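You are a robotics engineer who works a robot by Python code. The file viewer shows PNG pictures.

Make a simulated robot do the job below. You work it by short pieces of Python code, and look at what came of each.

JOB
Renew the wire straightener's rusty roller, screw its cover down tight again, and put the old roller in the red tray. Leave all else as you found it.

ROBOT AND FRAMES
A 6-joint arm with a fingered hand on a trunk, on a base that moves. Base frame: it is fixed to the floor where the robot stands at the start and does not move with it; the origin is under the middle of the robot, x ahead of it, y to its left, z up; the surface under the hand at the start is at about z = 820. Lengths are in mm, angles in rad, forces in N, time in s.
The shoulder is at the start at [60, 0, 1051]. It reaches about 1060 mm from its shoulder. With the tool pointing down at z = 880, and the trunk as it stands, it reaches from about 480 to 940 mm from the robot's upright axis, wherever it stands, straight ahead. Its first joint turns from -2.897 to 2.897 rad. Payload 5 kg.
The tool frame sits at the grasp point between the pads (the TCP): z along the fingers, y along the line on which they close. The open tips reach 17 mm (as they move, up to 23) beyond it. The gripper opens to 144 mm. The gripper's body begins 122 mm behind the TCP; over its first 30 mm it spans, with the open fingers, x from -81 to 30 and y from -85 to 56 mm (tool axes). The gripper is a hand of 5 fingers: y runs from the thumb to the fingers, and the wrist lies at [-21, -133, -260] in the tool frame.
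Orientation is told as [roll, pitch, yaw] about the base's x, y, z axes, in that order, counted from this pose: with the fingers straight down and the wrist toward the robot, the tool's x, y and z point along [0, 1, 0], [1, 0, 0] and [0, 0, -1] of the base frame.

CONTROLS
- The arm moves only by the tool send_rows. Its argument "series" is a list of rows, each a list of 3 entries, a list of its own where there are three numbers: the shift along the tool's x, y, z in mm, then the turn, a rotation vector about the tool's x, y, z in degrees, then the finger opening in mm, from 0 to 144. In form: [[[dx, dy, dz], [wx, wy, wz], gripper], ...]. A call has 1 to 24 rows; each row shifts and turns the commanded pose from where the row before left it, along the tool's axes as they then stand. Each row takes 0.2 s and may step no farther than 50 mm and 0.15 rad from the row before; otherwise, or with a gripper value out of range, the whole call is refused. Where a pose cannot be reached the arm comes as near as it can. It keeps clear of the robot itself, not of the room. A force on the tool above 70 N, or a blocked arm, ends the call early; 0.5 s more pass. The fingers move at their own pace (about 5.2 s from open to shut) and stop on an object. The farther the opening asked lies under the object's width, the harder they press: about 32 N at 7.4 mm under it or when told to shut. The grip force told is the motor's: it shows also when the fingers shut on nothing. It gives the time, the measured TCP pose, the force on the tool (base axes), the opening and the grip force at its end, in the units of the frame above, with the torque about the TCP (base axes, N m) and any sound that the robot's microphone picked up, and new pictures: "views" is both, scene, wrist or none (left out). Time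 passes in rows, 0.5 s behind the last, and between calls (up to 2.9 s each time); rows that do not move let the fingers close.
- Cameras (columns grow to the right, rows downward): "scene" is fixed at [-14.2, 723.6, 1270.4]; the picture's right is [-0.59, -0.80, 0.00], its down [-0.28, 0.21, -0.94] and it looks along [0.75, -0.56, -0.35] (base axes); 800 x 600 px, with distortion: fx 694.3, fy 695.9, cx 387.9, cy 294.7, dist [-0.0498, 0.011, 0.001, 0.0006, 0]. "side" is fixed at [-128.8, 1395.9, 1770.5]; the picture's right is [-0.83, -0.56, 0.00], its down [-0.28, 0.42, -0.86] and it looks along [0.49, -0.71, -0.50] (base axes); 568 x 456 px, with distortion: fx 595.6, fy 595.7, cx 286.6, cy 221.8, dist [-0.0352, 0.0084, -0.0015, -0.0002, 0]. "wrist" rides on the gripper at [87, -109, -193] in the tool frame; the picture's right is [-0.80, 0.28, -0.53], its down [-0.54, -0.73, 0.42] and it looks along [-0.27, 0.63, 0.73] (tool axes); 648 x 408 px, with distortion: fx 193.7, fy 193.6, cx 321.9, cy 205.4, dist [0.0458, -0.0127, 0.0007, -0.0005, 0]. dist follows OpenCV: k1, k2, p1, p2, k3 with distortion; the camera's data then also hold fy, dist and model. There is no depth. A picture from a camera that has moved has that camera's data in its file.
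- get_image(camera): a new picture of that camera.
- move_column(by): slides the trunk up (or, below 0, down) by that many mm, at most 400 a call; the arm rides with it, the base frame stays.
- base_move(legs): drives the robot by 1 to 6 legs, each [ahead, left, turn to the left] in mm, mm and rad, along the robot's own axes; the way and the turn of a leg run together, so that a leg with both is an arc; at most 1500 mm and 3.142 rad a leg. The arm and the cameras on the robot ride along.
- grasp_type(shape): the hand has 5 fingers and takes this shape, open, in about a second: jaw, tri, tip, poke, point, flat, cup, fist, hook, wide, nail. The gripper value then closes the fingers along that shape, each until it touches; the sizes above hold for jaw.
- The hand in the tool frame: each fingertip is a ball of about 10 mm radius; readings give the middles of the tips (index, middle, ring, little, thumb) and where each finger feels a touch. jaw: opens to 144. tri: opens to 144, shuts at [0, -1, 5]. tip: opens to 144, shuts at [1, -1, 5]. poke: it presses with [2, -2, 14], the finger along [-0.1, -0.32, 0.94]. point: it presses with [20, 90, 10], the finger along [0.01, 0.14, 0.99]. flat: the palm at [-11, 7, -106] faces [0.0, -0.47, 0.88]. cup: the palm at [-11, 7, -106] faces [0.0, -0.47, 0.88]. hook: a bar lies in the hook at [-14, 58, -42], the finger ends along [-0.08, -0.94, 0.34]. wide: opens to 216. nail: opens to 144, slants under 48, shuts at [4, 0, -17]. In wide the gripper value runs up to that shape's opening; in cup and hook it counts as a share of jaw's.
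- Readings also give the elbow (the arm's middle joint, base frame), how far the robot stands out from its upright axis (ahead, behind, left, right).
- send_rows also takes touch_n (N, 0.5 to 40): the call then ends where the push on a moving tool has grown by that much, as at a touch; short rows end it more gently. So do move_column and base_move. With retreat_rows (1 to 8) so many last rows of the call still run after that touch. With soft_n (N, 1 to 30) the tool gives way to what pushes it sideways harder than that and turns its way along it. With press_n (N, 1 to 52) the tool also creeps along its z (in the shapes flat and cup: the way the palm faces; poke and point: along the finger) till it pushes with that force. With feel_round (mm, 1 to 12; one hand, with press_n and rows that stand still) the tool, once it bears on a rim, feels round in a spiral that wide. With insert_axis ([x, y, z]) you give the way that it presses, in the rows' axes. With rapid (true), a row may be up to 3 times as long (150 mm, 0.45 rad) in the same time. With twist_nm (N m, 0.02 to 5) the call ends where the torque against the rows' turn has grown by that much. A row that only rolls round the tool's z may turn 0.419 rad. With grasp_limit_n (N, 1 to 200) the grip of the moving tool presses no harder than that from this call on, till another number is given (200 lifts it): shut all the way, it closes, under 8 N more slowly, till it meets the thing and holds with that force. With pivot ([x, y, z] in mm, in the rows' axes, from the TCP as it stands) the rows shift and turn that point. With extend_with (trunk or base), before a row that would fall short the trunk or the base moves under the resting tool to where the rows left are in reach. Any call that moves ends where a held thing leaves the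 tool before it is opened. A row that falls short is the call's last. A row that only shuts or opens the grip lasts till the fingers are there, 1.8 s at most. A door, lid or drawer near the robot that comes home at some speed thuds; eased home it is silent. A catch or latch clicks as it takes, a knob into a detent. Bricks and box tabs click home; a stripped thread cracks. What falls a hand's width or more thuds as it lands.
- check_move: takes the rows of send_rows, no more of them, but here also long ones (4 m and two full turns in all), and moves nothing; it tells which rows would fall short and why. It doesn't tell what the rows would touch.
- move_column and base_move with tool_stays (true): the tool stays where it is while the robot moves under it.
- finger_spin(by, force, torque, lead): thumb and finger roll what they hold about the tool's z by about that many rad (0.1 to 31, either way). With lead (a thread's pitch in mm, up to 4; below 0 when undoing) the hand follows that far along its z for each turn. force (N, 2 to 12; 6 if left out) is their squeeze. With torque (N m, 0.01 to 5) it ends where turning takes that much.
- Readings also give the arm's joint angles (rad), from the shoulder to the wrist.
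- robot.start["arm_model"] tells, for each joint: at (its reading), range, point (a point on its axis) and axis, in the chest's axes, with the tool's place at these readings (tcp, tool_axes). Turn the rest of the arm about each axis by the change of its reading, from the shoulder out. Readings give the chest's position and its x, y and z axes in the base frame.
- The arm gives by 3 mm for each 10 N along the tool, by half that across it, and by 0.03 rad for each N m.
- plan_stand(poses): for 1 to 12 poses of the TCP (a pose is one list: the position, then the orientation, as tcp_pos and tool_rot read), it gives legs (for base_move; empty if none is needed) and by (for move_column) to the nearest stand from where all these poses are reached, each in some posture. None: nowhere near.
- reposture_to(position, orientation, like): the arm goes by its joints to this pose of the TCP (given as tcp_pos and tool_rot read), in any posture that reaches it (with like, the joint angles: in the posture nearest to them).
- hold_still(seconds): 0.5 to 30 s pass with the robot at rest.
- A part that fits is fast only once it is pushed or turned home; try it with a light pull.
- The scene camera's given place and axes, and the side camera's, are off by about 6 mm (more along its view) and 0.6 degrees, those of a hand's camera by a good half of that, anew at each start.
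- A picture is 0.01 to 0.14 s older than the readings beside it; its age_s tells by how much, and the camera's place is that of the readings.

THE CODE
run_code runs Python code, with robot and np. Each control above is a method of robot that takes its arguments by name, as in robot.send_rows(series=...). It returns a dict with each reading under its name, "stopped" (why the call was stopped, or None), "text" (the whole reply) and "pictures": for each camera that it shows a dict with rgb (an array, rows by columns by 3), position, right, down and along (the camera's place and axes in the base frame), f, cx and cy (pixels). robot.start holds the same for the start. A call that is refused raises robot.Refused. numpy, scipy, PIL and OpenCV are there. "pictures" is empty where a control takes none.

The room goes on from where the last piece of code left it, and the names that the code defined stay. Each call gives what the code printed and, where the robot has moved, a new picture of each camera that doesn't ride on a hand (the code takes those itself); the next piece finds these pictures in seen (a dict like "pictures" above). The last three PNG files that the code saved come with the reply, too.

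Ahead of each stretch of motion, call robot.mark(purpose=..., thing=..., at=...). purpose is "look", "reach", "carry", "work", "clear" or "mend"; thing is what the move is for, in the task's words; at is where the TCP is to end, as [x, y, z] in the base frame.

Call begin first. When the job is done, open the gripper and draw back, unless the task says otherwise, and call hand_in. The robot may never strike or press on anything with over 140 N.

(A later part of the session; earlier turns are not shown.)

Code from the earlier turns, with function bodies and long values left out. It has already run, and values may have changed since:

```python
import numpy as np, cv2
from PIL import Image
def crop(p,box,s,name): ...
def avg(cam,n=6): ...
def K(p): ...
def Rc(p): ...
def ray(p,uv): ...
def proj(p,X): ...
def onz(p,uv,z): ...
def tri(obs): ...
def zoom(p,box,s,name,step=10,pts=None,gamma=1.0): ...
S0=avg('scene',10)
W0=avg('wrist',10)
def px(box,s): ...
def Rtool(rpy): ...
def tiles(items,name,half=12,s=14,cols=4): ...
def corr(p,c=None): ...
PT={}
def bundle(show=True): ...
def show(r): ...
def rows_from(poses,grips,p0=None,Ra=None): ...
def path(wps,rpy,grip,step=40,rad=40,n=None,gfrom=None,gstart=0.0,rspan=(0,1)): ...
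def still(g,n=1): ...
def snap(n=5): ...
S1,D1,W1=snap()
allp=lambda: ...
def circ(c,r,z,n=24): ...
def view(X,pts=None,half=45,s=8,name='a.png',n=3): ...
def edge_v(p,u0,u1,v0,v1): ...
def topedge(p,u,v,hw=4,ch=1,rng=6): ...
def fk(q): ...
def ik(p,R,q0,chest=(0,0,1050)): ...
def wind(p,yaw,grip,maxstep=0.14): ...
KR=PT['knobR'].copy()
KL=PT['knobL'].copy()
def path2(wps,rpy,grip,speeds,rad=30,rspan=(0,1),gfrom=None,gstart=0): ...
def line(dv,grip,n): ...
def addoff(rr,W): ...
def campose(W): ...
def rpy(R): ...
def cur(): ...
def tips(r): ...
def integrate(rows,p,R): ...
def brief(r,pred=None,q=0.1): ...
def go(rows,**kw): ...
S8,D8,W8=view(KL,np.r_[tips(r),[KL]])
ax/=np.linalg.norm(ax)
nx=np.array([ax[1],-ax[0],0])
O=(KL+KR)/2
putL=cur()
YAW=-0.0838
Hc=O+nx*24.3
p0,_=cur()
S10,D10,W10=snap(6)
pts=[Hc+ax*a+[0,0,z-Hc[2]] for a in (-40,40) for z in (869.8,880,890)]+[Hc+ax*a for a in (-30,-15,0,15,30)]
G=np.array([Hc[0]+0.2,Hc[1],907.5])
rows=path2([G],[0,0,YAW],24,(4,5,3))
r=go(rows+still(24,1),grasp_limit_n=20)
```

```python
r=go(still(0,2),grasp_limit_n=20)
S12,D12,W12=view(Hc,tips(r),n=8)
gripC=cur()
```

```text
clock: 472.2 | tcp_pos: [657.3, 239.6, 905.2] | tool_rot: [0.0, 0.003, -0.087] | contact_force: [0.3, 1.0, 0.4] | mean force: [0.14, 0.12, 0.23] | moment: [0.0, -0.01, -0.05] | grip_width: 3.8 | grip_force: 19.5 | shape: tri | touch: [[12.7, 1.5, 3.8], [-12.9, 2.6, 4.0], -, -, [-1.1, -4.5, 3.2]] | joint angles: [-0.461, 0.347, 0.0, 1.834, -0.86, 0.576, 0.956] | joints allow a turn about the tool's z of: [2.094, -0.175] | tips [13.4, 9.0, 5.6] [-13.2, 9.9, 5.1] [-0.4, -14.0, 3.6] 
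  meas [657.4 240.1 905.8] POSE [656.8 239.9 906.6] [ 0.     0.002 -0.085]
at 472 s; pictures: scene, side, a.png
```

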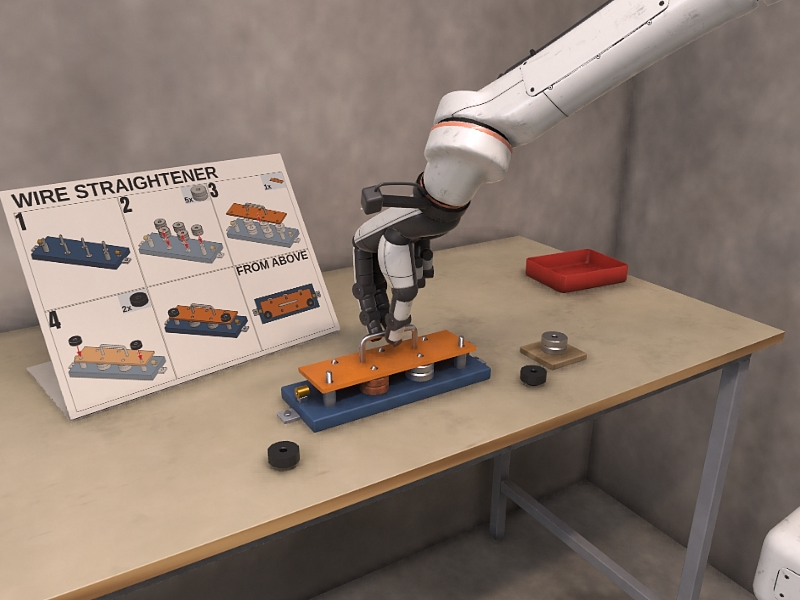

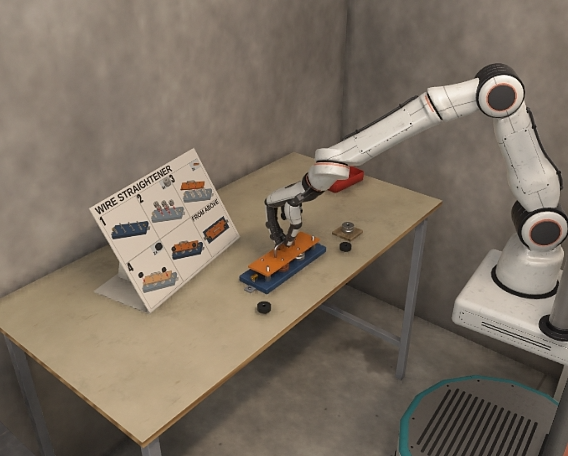

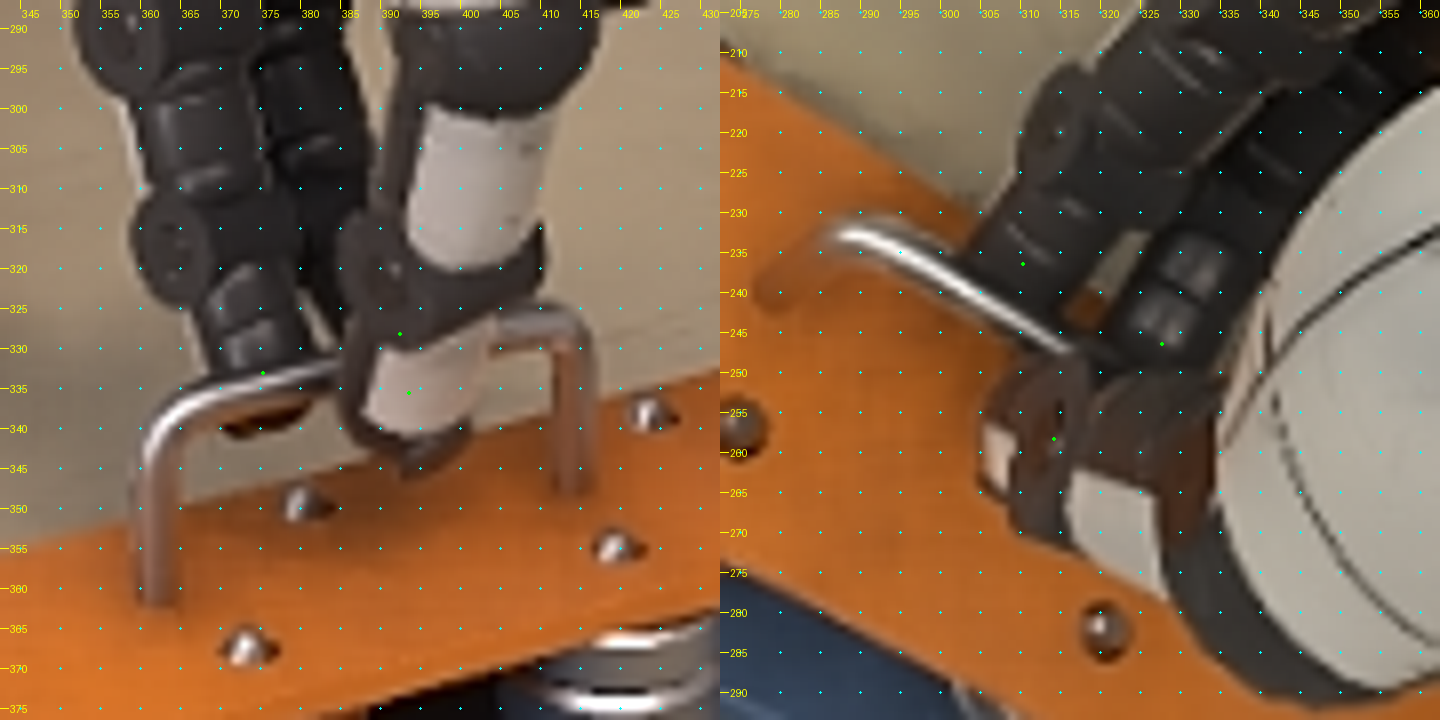

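```python
robot.mark(purpose='carry',thing='cover',at=[552,249,861])
p0,_=cur()
r=go(path2([p0+[0,0,30]],None,0,(2,5,5)),touch_n=14)
S13,D13,W13=snap(8)
def pair(A,B,box,s,name,vert=True):
    zoom(A,box,s,'/tmp/1.bmp');zoom(B,box,s,'/tmp/2.bmp');a=np.array(Image.open('/tmp/1.bmp'));b=np.array(Image.open('/tmp/2.bmp'))
    Image.fromarray(np.concatenate([a,b],0 if vert else 1)).save(name)
pair(W12,W13,(170,170,370,320),4,'a.png',False)
zoom(S13,(270,280,500,440),6,'b.png')
```

```text
clock: 474.0 | tcp_pos: [657.2, 238.8, 935.8] | tool_rot: [0.0, 0.003, -0.087] | contact_force: [0.8, -0.5, -6.7] | moment: [-0.03, -0.03, 0.04] | grip_width: 4.4 | grip_force: 20.1 | shape: tri | touch: [[12.6, 1.2, 4.2], [-13.4, 3.2, 4.4], -, -, [-0.2, -5.2, 3.3]] | joint angles: [-0.459, 0.307, 0.0, 1.808, -0.803, 0.635, 0.853] | joints allow a turn about the tool's z of: [1.92, -0.175] | tips [12.4, 9.8, 5.4] [-13.2, 9.9, 5.1] [-0.4, -14.0, 3.6] 
  meas [657.5 238.8 936.3] POSE [657.  239.5 936.5] [-0.     0.002 -0.085]
at 474 s; pictures: scene, side, a.png, b.png
```

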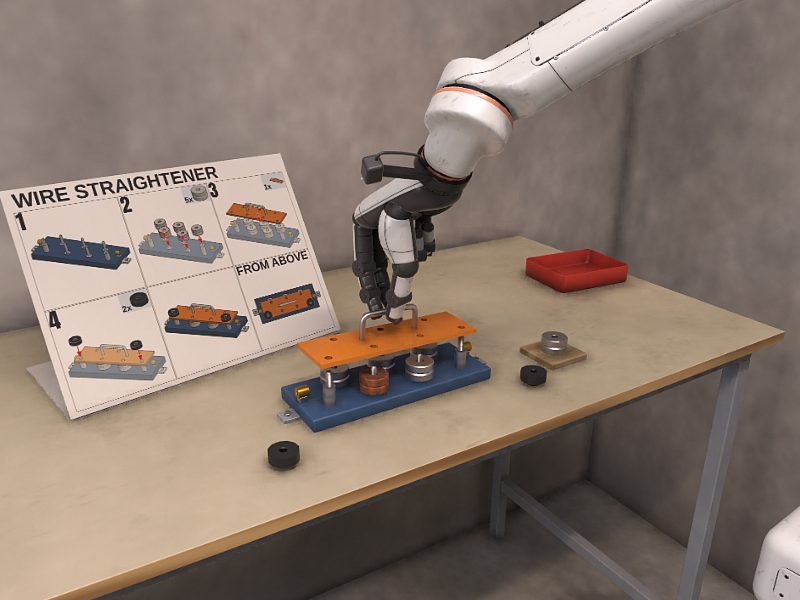

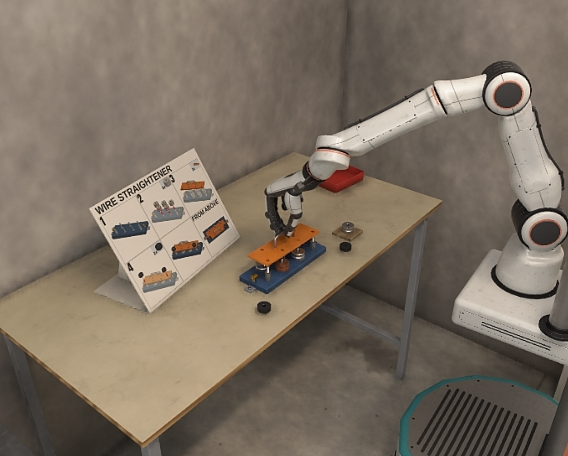

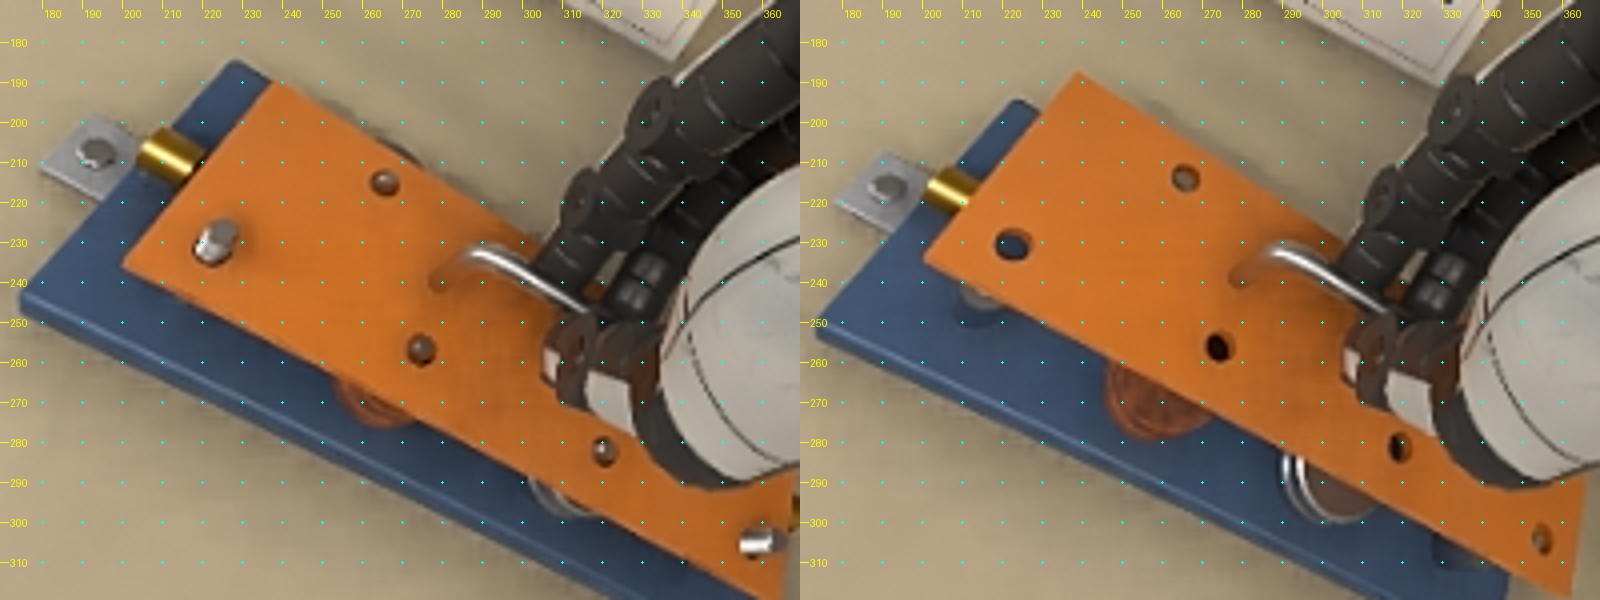

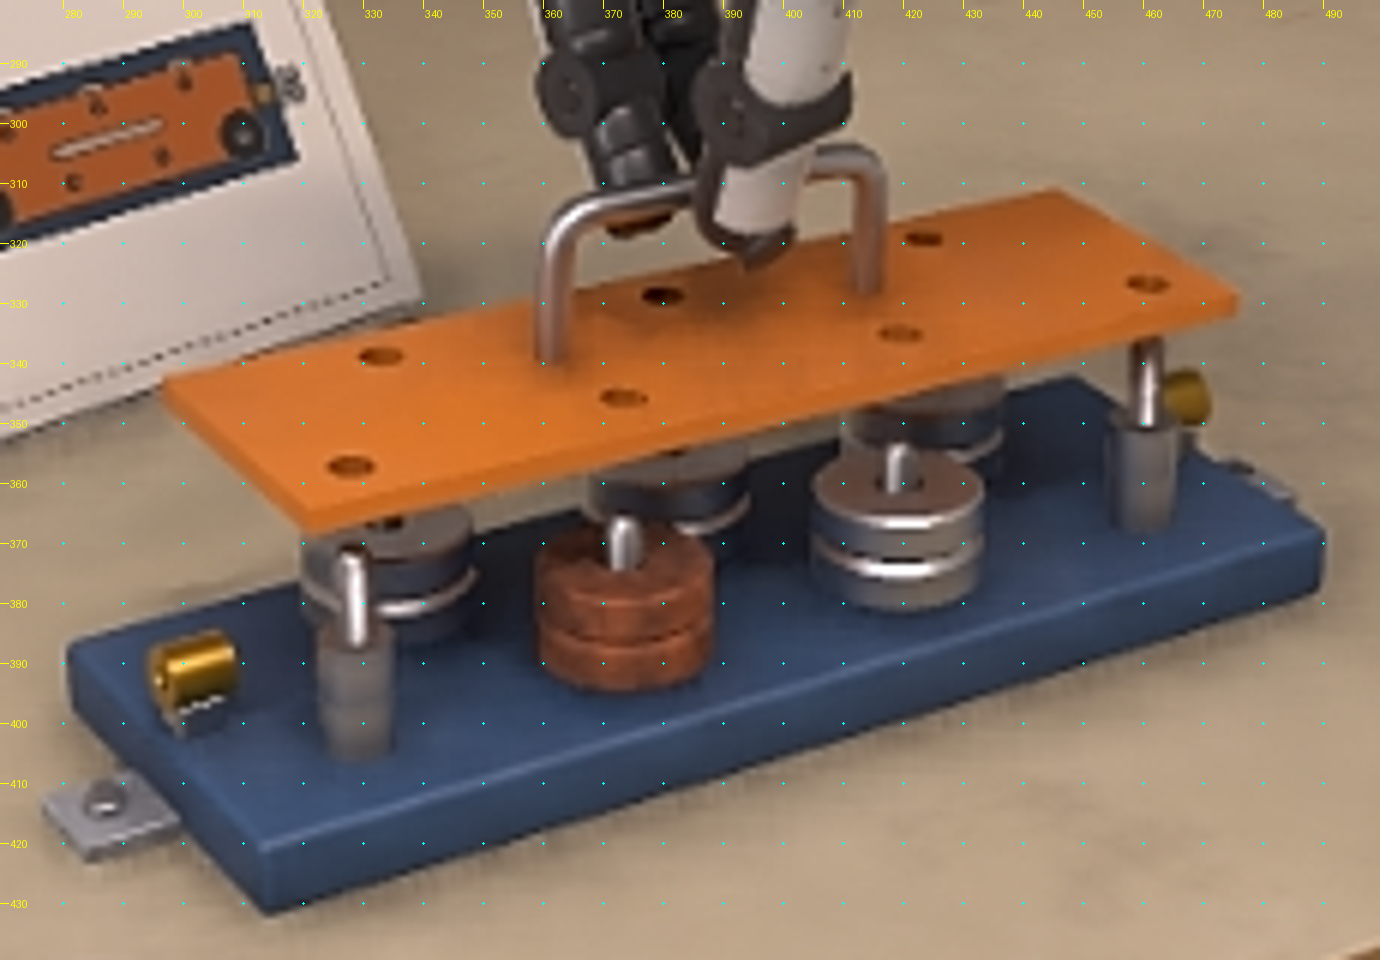

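```python
p0,_=cur(); liftC=cur()
tgt=p0-nx*105
r=go(path2([tgt+[0,0,4],[tgt[0],tgt[1],869]],None,0,(8,22,4),rad=[32]))
r=go(line([0,0,-11],0,8),touch_n=6)
S14,D14,W14=snap(4)
zoom(S14,(290,320,560,470),5,'b.png')
```

```text
clock: 476.6 | tcp_pos: [552.3, 248.5, 867.0] | tool_rot: [0.0, 0.003, -0.087] | contact_force: [0.7, 0.5, -7.6] | moment: [0.02, -0.04, 0.02] | grip_width: 4.3 | grip_force: 20.3 | shape: tri | touch: [[11.3, 1.9, 3.9], [-13.0, 3.3, 4.2], -, -, [0.9, -4.3, 3.5]] | joint angles: [-0.586, 0.202, 0.0, 2.149, -1.141, 0.531, 1.388] | joints allow a turn about the tool's z of: [3.316, -0.349] | tips [12.4, 9.8, 5.4] [-13.2, 9.9, 5.1] [-0.4, -14.0, 3.6] 
  meas [552.5 248.1 866.8] POSE [552.4 248.2 868. ] [ 0.     0.003 -0.086]
clock: 478.6 | tcp_pos: [553.0, 248.1, 862.8] | tool_rot: [0.004, 0.001, -0.084] | contact_force: [-0.4, 0.5, -5.2] | moment: [-0.02, -0.02, 0.01] | grip_width: 4.6 | grip_force: 19.7 | shape: tri | touch: [[11.3, 2.1, 4.2], [-13.0, 2.1, 4.4], -, -, [-0.4, -4.1, 4.1]] | joint angles: [-0.585, 0.211, 0.0, 2.152, -1.164, 0.517, 1.417] | joints allow a turn about the tool's z of: [3.316, -0.349] | stopped in row 7: the force on the tool changed by as much as was asked; the commanded pose now lies on the row's line, as far along as the tool got | tips [12.4, 9.8, 5.4] [-13.2, 9.9, 5.1] [-0.4, -14.0, 3.6] 
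  meas [552.5 247.9 862.8] POSE [552.5 247.9 862.8] [ 0.003  0.    -0.084]
at 479 s; pictures: scene, side, b.png
```

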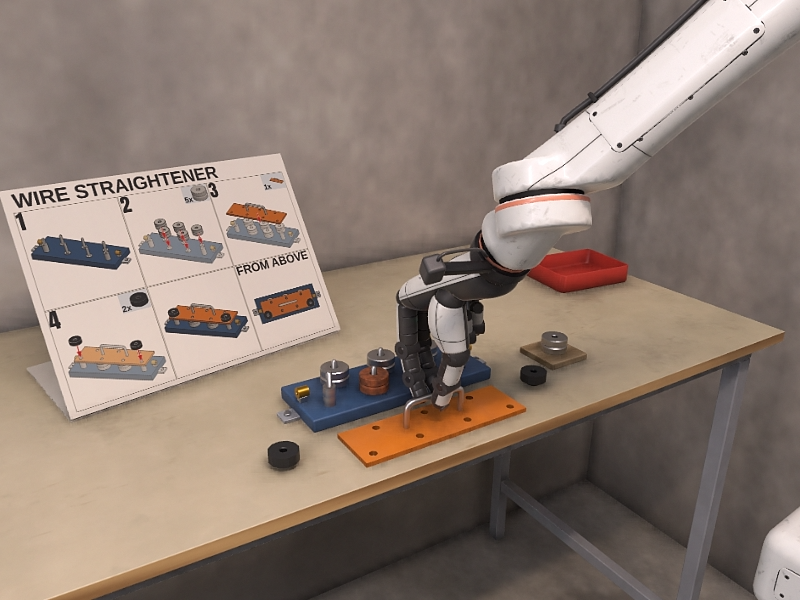

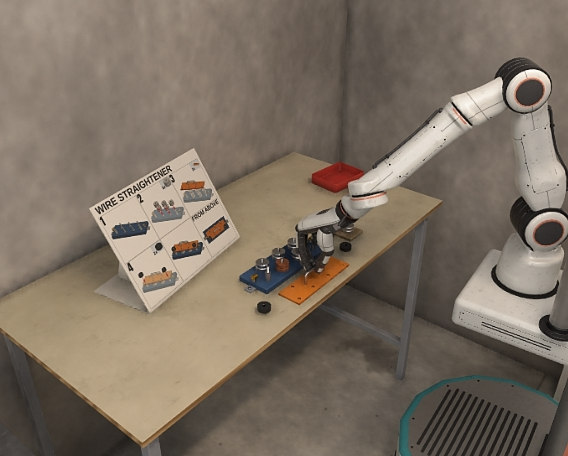

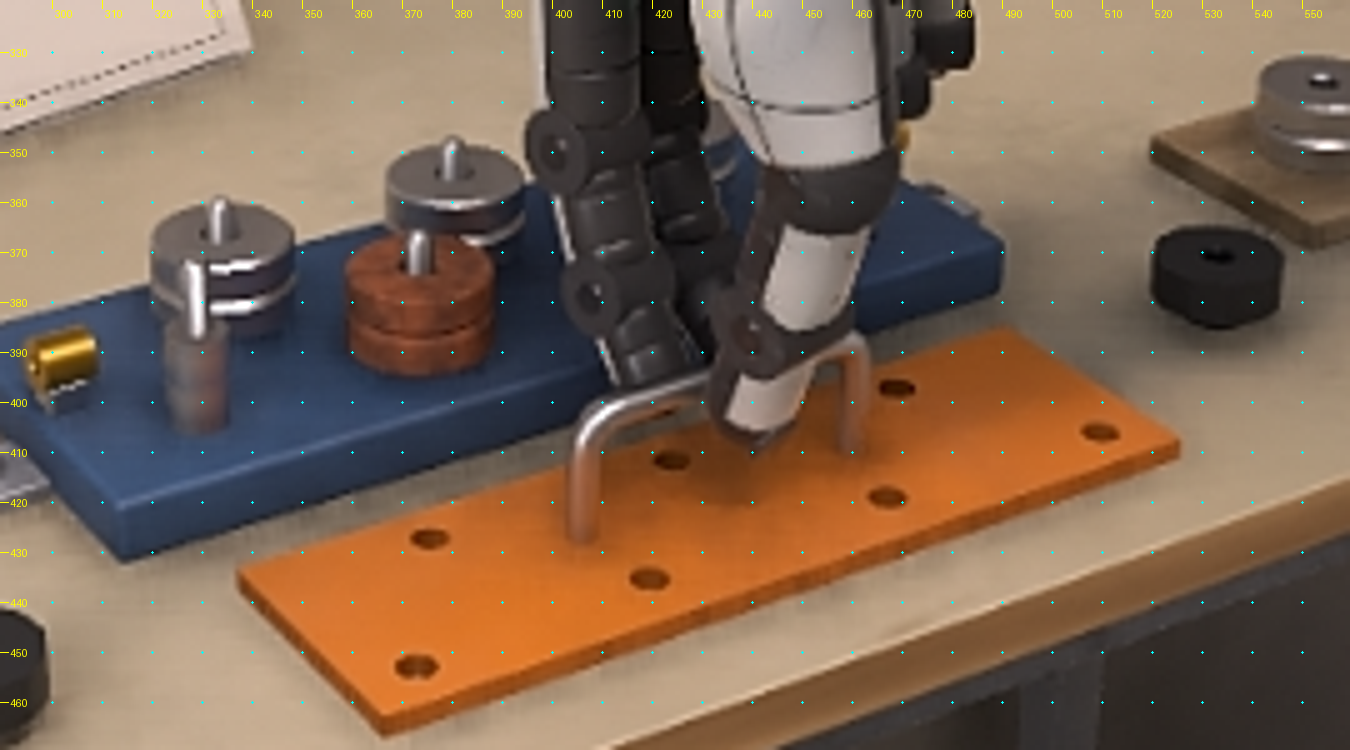

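```python
r=go(line([0,0,-1.4],0,1)+still(26))
putC=cur()
PO=PT['pinOld'].copy()
robot.mark(purpose='reach',thing='rusty roller',at=[638,276,861])
p0,_=cur()
r=go(path2([p0+[0,0,55],[PO[0],PO[1],920]],[0,0,YAW],50,(8,25,8),rad=[28],gfrom=26,gstart=.2))
r=brief(robot.grasp_type(shape='tip'),cur(),0.02)
S15,D15,W15=snap(8)
pts=np.r_[circ(PO,18,861),circ(PO,18,850),circ(PO,18,839),circ(PT['pinNR'],18,861),circ(PT['pinNR'],18,850),circ(PT['pinNR'],18,839),[[PO[0],PO[1],873]]]
zoom(S15,(310,325,450,410),11,'b.png',pts=proj(corr(S15),pts))
zoom(W15,(170,170,380,408),5,'a.png',pts=proj(corr(W15),np.r_[circ(PO,18,861),[[PO[0],PO[1],873]]]))
```

```text
clock: 480.5 | tcp_pos: [553.4, 248.6, 861.0] | tool_rot: [0.004, -0.001, -0.084] | contact_force: [0.8, -0.5, -0.2] | moment: [-0.02, 0.0, 0.0] | grip_width: 27.6 | grip_force: 0.0 | shape: tri | joint angles: [-0.585, 0.215, 0.0, 2.152, -1.173, 0.515, 1.431] | joints allow a turn about the tool's z of: [3.316, -0.349] | tips [12.2, 23.2, 5.3] [-12.1, 22.8, 5.0] [0.1, -23.7, 3.3] 
  meas [553.  249.2 860.8] POSE [552.8 248.6 861.1] [ 0.004 -0.    -0.084]
clock: 482.5 | tcp_pos: [638.4, 276.4, 921.4] | tool_rot: [-0.007, 0.002, -0.084] | contact_force: [0.0, 0.0, 0.1] | moment: [0.02, 0.0, 0.0] | grip_width: 49.8 | grip_force: 0.1 | shape: tri | joint angles: [-0.543, 0.328, 0.0, 1.817, -0.892, 0.66, 0.99] | joints allow a turn about the tool's z of: [1.92, -0.349] | tips [11.8, 33.7, 4.4] [-10.8, 35.2, 4.8] [-0.1, -36.1, 3.9] 
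  meas [638.4 276.7 921.7] POSE [638.  276.5 920.8] [-0.003  0.    -0.084]
clock: 483.4 | tcp_pos: [638.2, 276.6, 921.4] | tool_rot: [-0.004, -0.003, -0.083] | contact_force: [0.5, -0.2, 0.2] | moment: [0.03, 0.0, -0.02] | grip_width: 140.1 | grip_force: 0.1 | shape: tip | joint angles: [-0.545, 0.328, 0.0, 1.82, -0.899, 0.656, 1.0] | tips [1.5, 77.6, 4.6] [-12.6, -4.4, -61.4] [-0.5, -82.0, 2.4] 
  meas [638.2 277.2 921.1] POSE [638.  276.7 920.9] [-0.004 -0.001 -0.084]
at 483 s; pictures: scene, side, b.png, a.png
```

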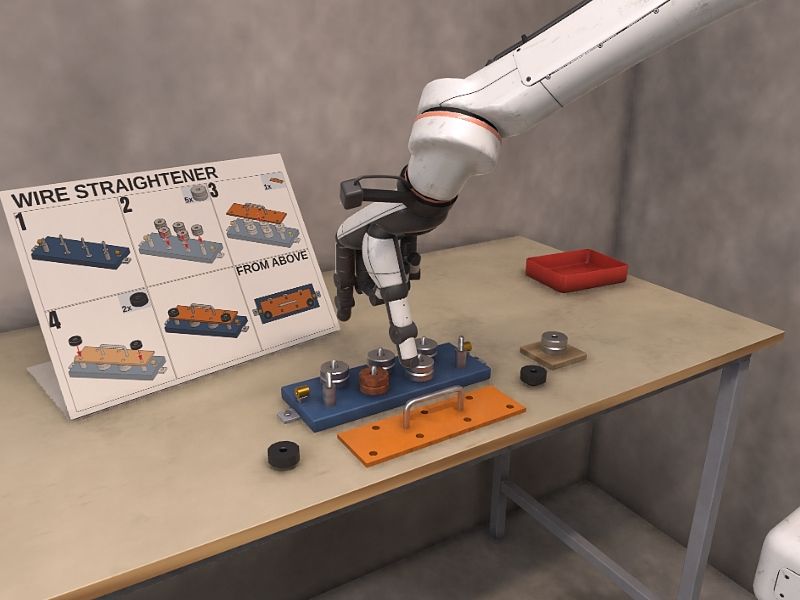

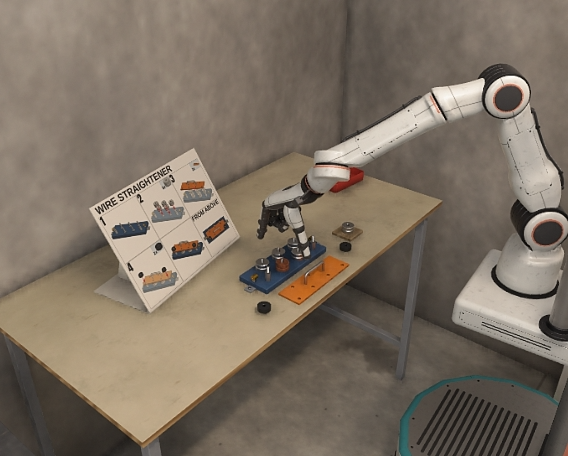

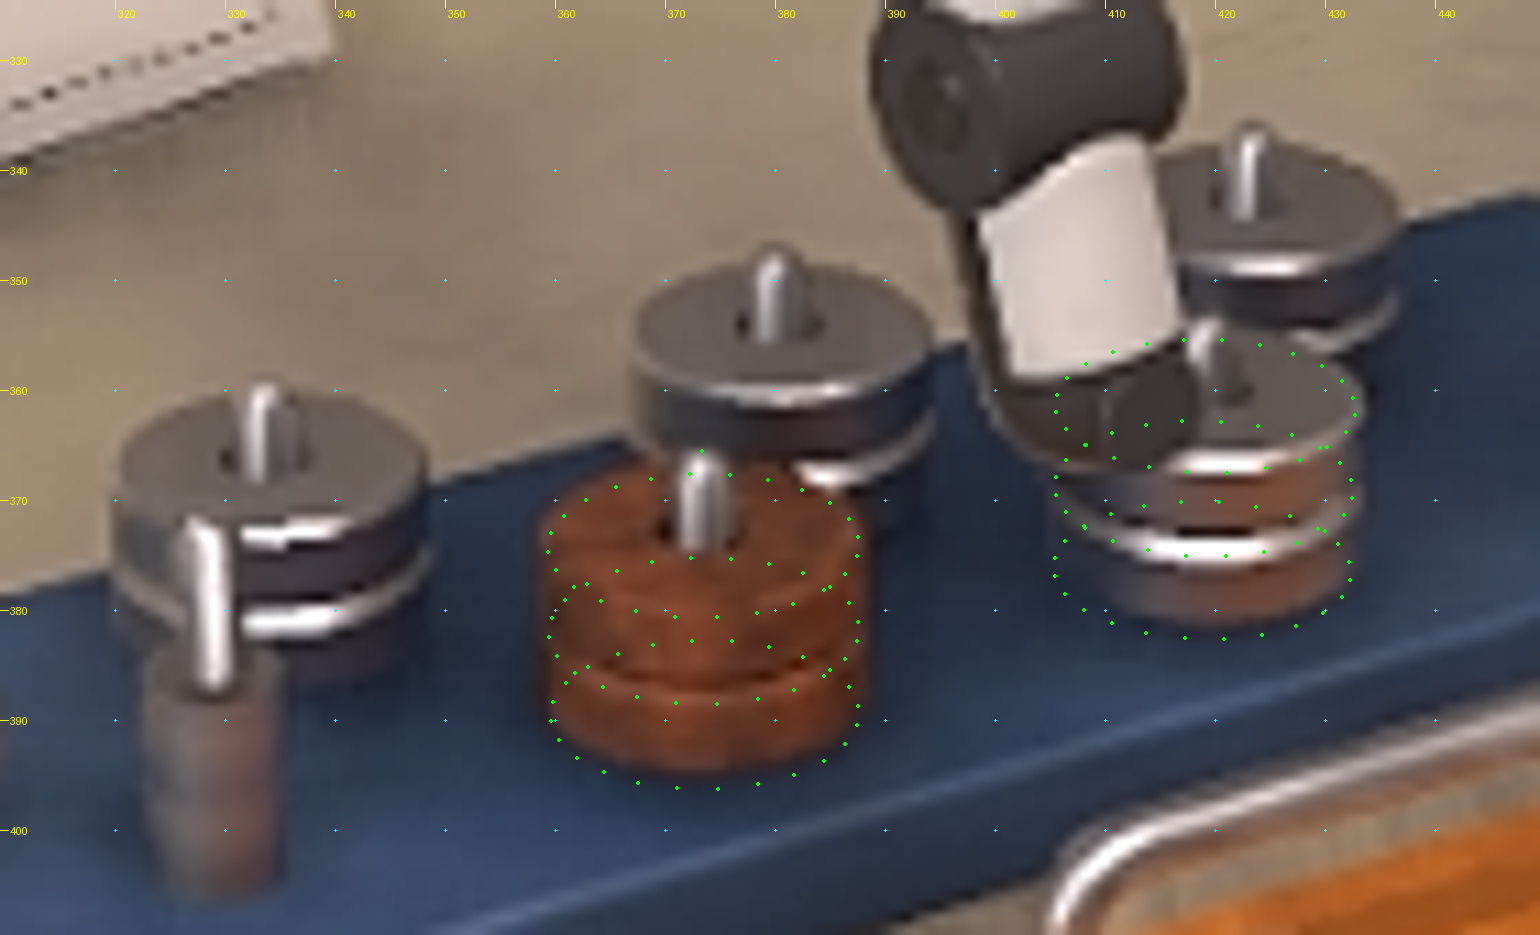

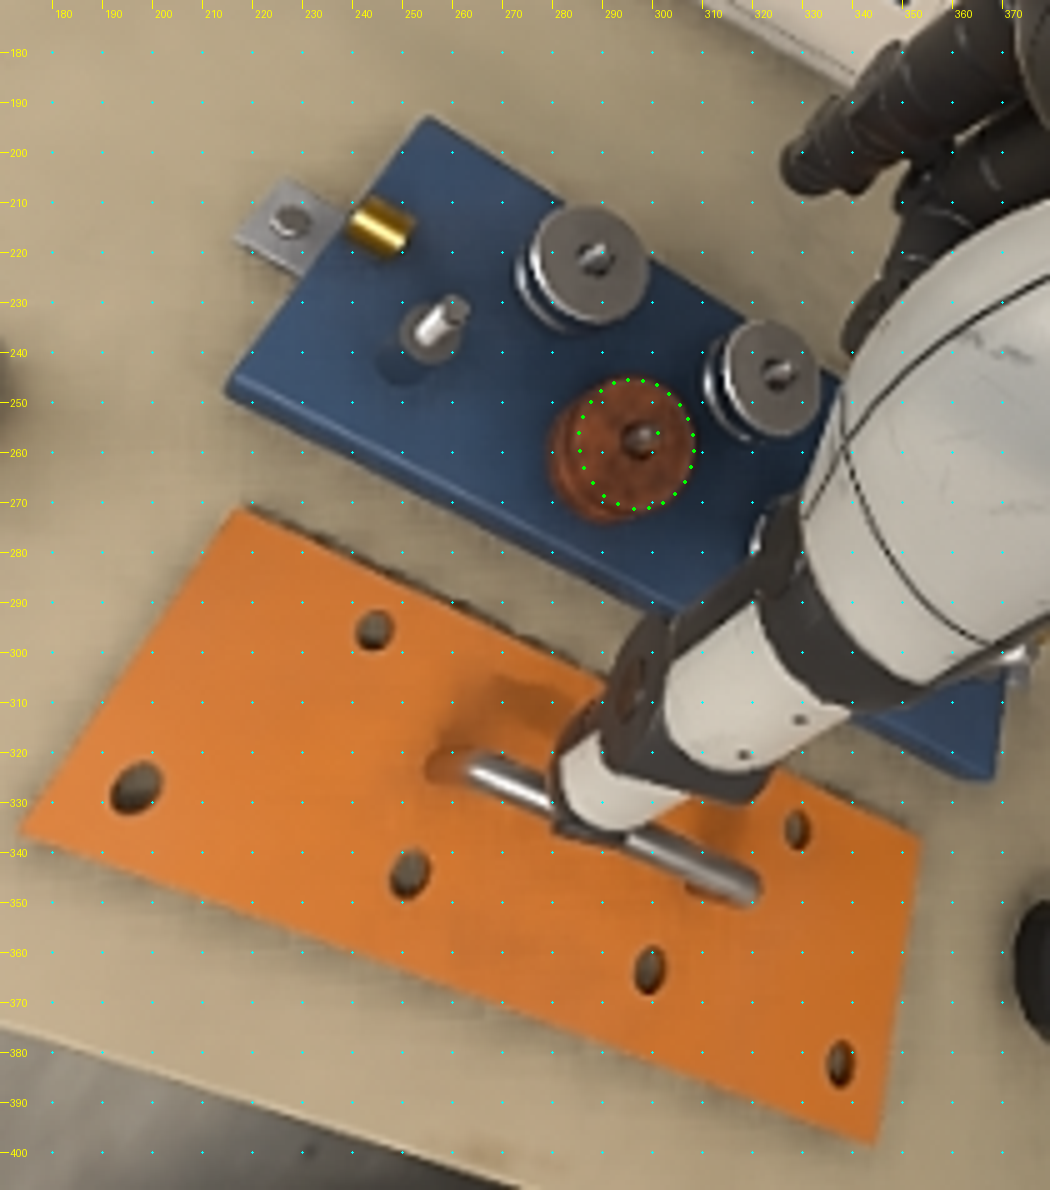

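```python
G=np.array([PO[0]+0.3,PO[1],862.5])
r=go(path2([G],[0,0,YAW],48,(4,6,3)),grasp_limit_n=10)
if np.linalg.norm(r['contact_force'])<3: r=go(still(20,2),grasp_limit_n=10)
S16,D16,W16=view(PO,tips(r),n=8); gripO=cur()
```

```text
clock: 486.0 | tcp_pos: [639.6, 276.2, 862.0] | tool_rot: [-0.004, -0.003, -0.083] | contact_force: [0.0, -0.7, -0.6] | moment: [0.01, 0.04, 0.02] | grip_width: 48.3 | grip_force: 0.2 | shape: tip | joint angles: [-0.541, 0.414, 0.0, 1.862, -1.028, 0.552, 1.208] | joints allow a turn about the tool's z of: [2.269, -0.175] | tips [1.9, 33.6, 5.5] [-12.6, -5.3, -67.0] [-0.1, -35.0, 4.7] 
  meas [639.5 275.8 862.4] POSE [638.5 276.2 862.4] [-0.001 -0.001 -0.084]
clock: 487.5 | tcp_pos: [639.3, 276.3, 861.7] | tool_rot: [-0.004, -0.003, -0.083] | contact_force: [-3.1, -0.5, 0.1] | mean force: [-0.89, -0.09, 0.07] | moment: [-0.02, -0.01, -0.01] | grip_width: 36.0 | grip_force: 10.4 | shape: tip | touch: [[0.7, 18.9, 4.5], -, -, -, [0.5, -18.8, 3.9]] | joint angles: [-0.541, 0.414, 0.0, 1.862, -1.03, 0.552, 1.211] | joints allow a turn about the tool's z of: [2.269, -0.175] | tips [-0.5, 27.4, 5.4] [-11.8, -6.0, -79.7] [0.0, -27.1, 3.9] 
  meas [639.1 275.9 862. ] POSE [638.7 276.1 862.3] [-0.002 -0.002 -0.083]
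at 488 s; pictures: scene, side, a.png
```

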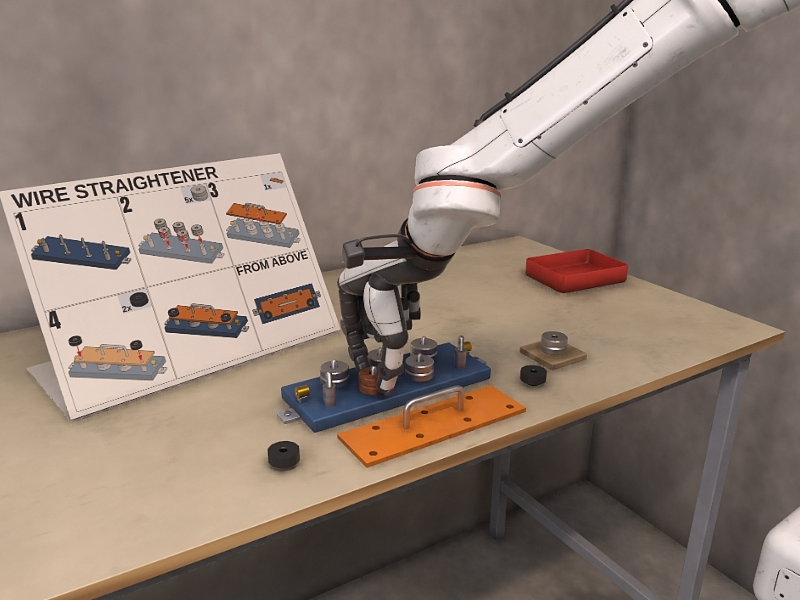

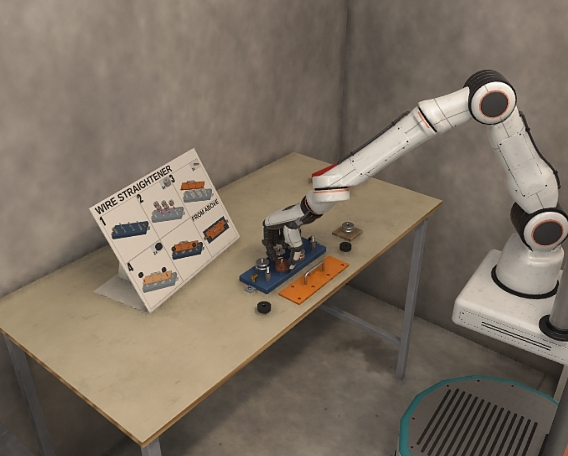

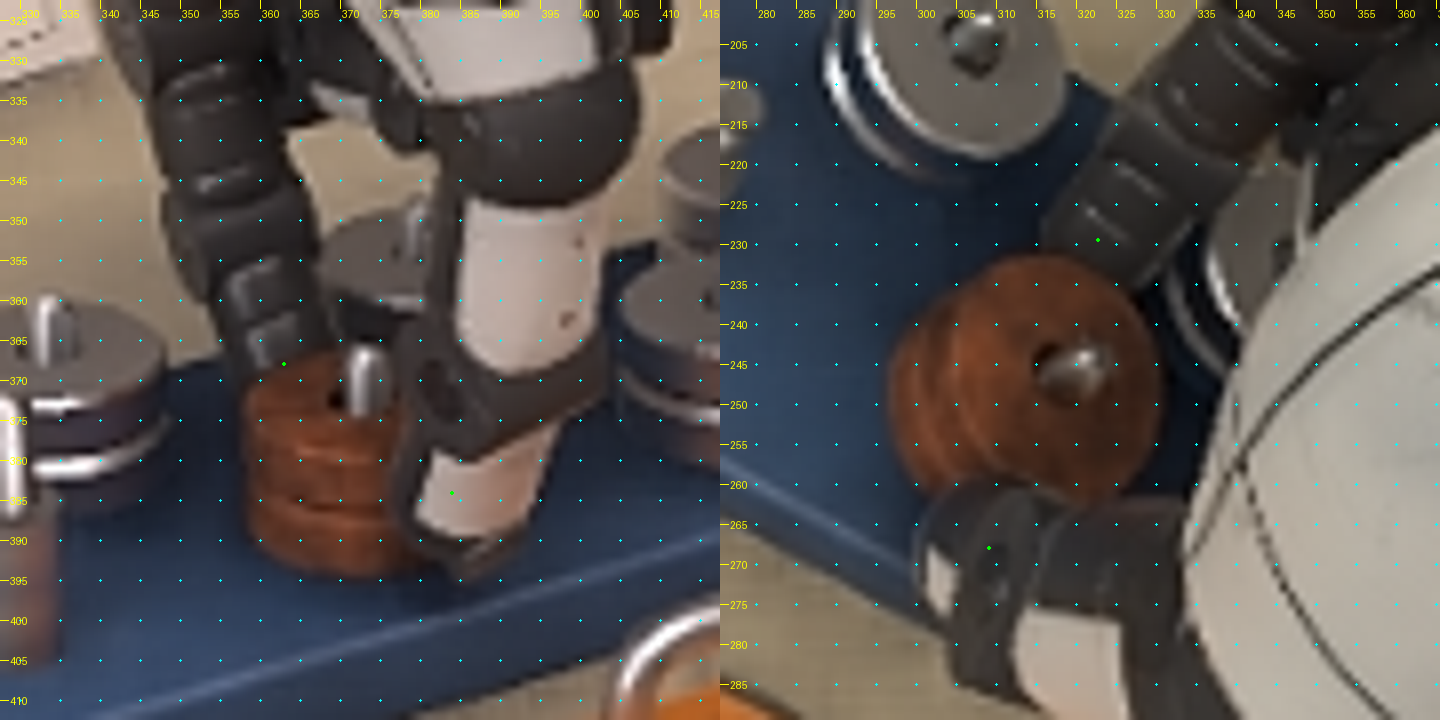

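```python
TR=np.mean([PT[k] for k in ('trFL','trFR','trNL','trNR')],0);print(TR,[PT[k].round(0) for k in ('trFL','trFR','trNL','trNR')])
robot.mark(purpose='carry',thing='rusty roller',at=[round(TR[0]),round(TR[1]),846])
p0,_=cur()
r=go(line([-0.8,0,2],20,1)+line([0,0,45],20,9),touch_n=9)
S17,D17,W17=view(PO+[0,0,10],tips(r),n=8)
```

```text
[ 799.57285222 -310.79896228  857.52388766] [array([ 869., -246.,  858.]), array([ 841., -397.,  858.]), array([ 760., -226.,  858.]), array([ 728., -374.,  858.])]
clock: 490.0 | tcp_pos: [637.0, 277.2, 908.6] | tool_rot: [-0.004, -0.003, -0.083] | contact_force: [0.2, 0.5, -2.0] | moment: [-0.01, 0.04, -0.01] | grip_width: 34.2 | grip_force: 10.1 | shape: tip | touch: [[1.0, 20.4, 5.3], -, -, -, [-0.1, -18.1, 4.0]] | joint angles: [-0.546, 0.34, 0.0, 1.834, -0.922, 0.635, 1.042] | joints allow a turn about the tool's z of: [2.094, -0.175] | tips [-0.8, 27.7, 6.0] [-11.8, -3.6, -83.7] [0.7, -26.8, 4.2] 
  meas [636.7 277.4 909.1] POSE [637.5 276.5 909.2] [-0.003 -0.003 -0.084]
at 490 s; pictures: scene, side, a.png
```

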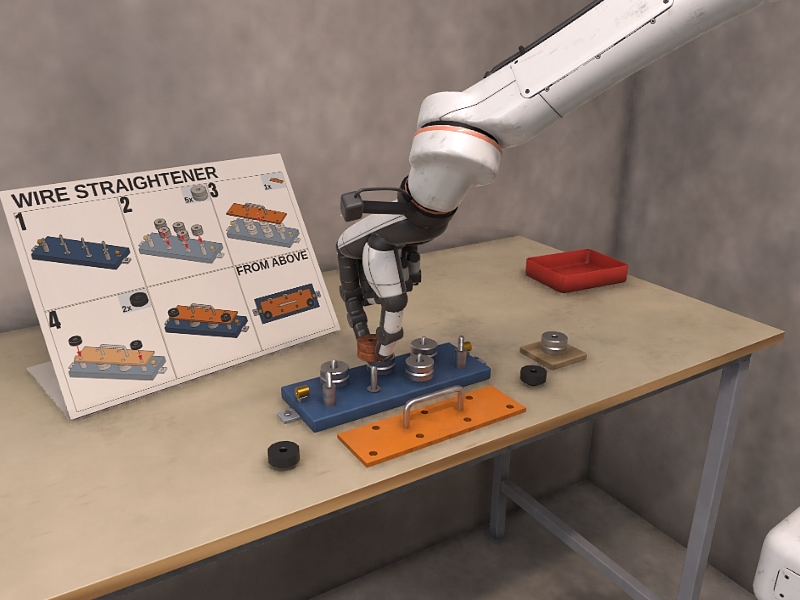

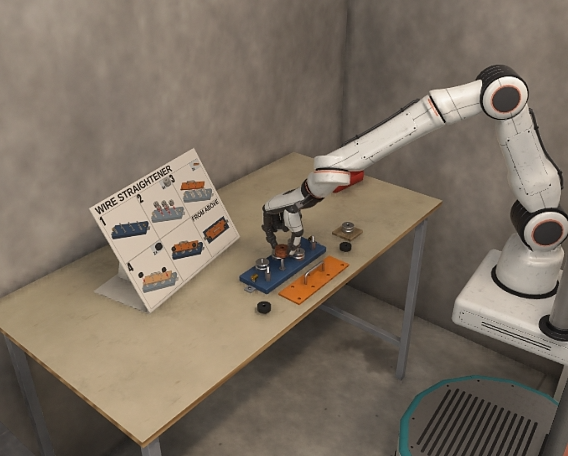

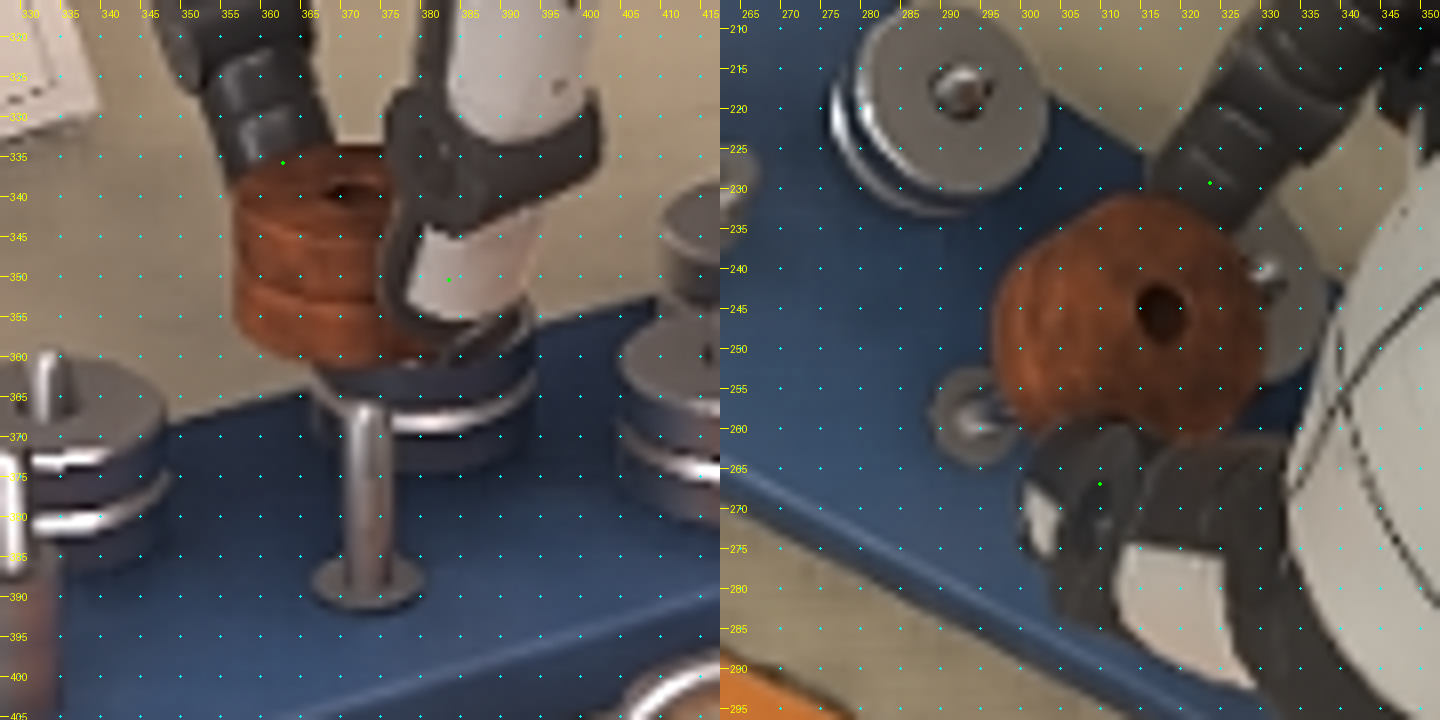

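```python
p0,_=cur()
rows=path2([p0+[0,-5,32],[TR[0]-8,TR[1]+25,935],[TR[0],TR[1],890]],[0,0,-0.9],20,(10,45,10),rad=[16,45])
print(len(rows),robot.check_move(series=rows)['text'])
r=go(rows)
S18,D18,W18=view(TR,np.r_[tips(r),[PT[k] for k in ('trFL','trFR','trNL','trNR')]],n=6,half=72,s=5)
```

```text
18 every row is in reach
fingertips at the last pose, as now bent (base frame): [[817.0, -332.0, 881.0], [789.0, -316.0, 971.0], [769.0, -328.0, 980.0], [754.0, -337.0, 987.0], [784.0, -289.0, 883.0]]
clock: 494.8 | tcp_pos: [801.8, -310.2, 887.4] | tool_rot: [0.005, 0.004, -0.896] | contact_force: [0.3, 0.3, -1.9] | moment: [0.0, 0.0, 0.02] | grip_width: 35.8 | grip_force: 10.2 | shape: tip | touch: [[1.1, 19.4, 5.3], -, -, -, [0.5, -18.5, 3.2]] | joint angles: [0.333, 0.803, 0.0, 1.157, -0.73, 0.798, 0.684] | joints allow a turn about the tool's z of: [0.698, -1.396] | tips [0.7, 27.4, 5.0] [-11.8, -3.6, -83.7] [0.7, -27.6, 4.4] 
  meas [ 800.9 -310.4  887.7] POSE [ 800.5 -310.5  888.4] [ 0.004  0.003 -0.898]
at 495 s; pictures: scene, side, a.png
```

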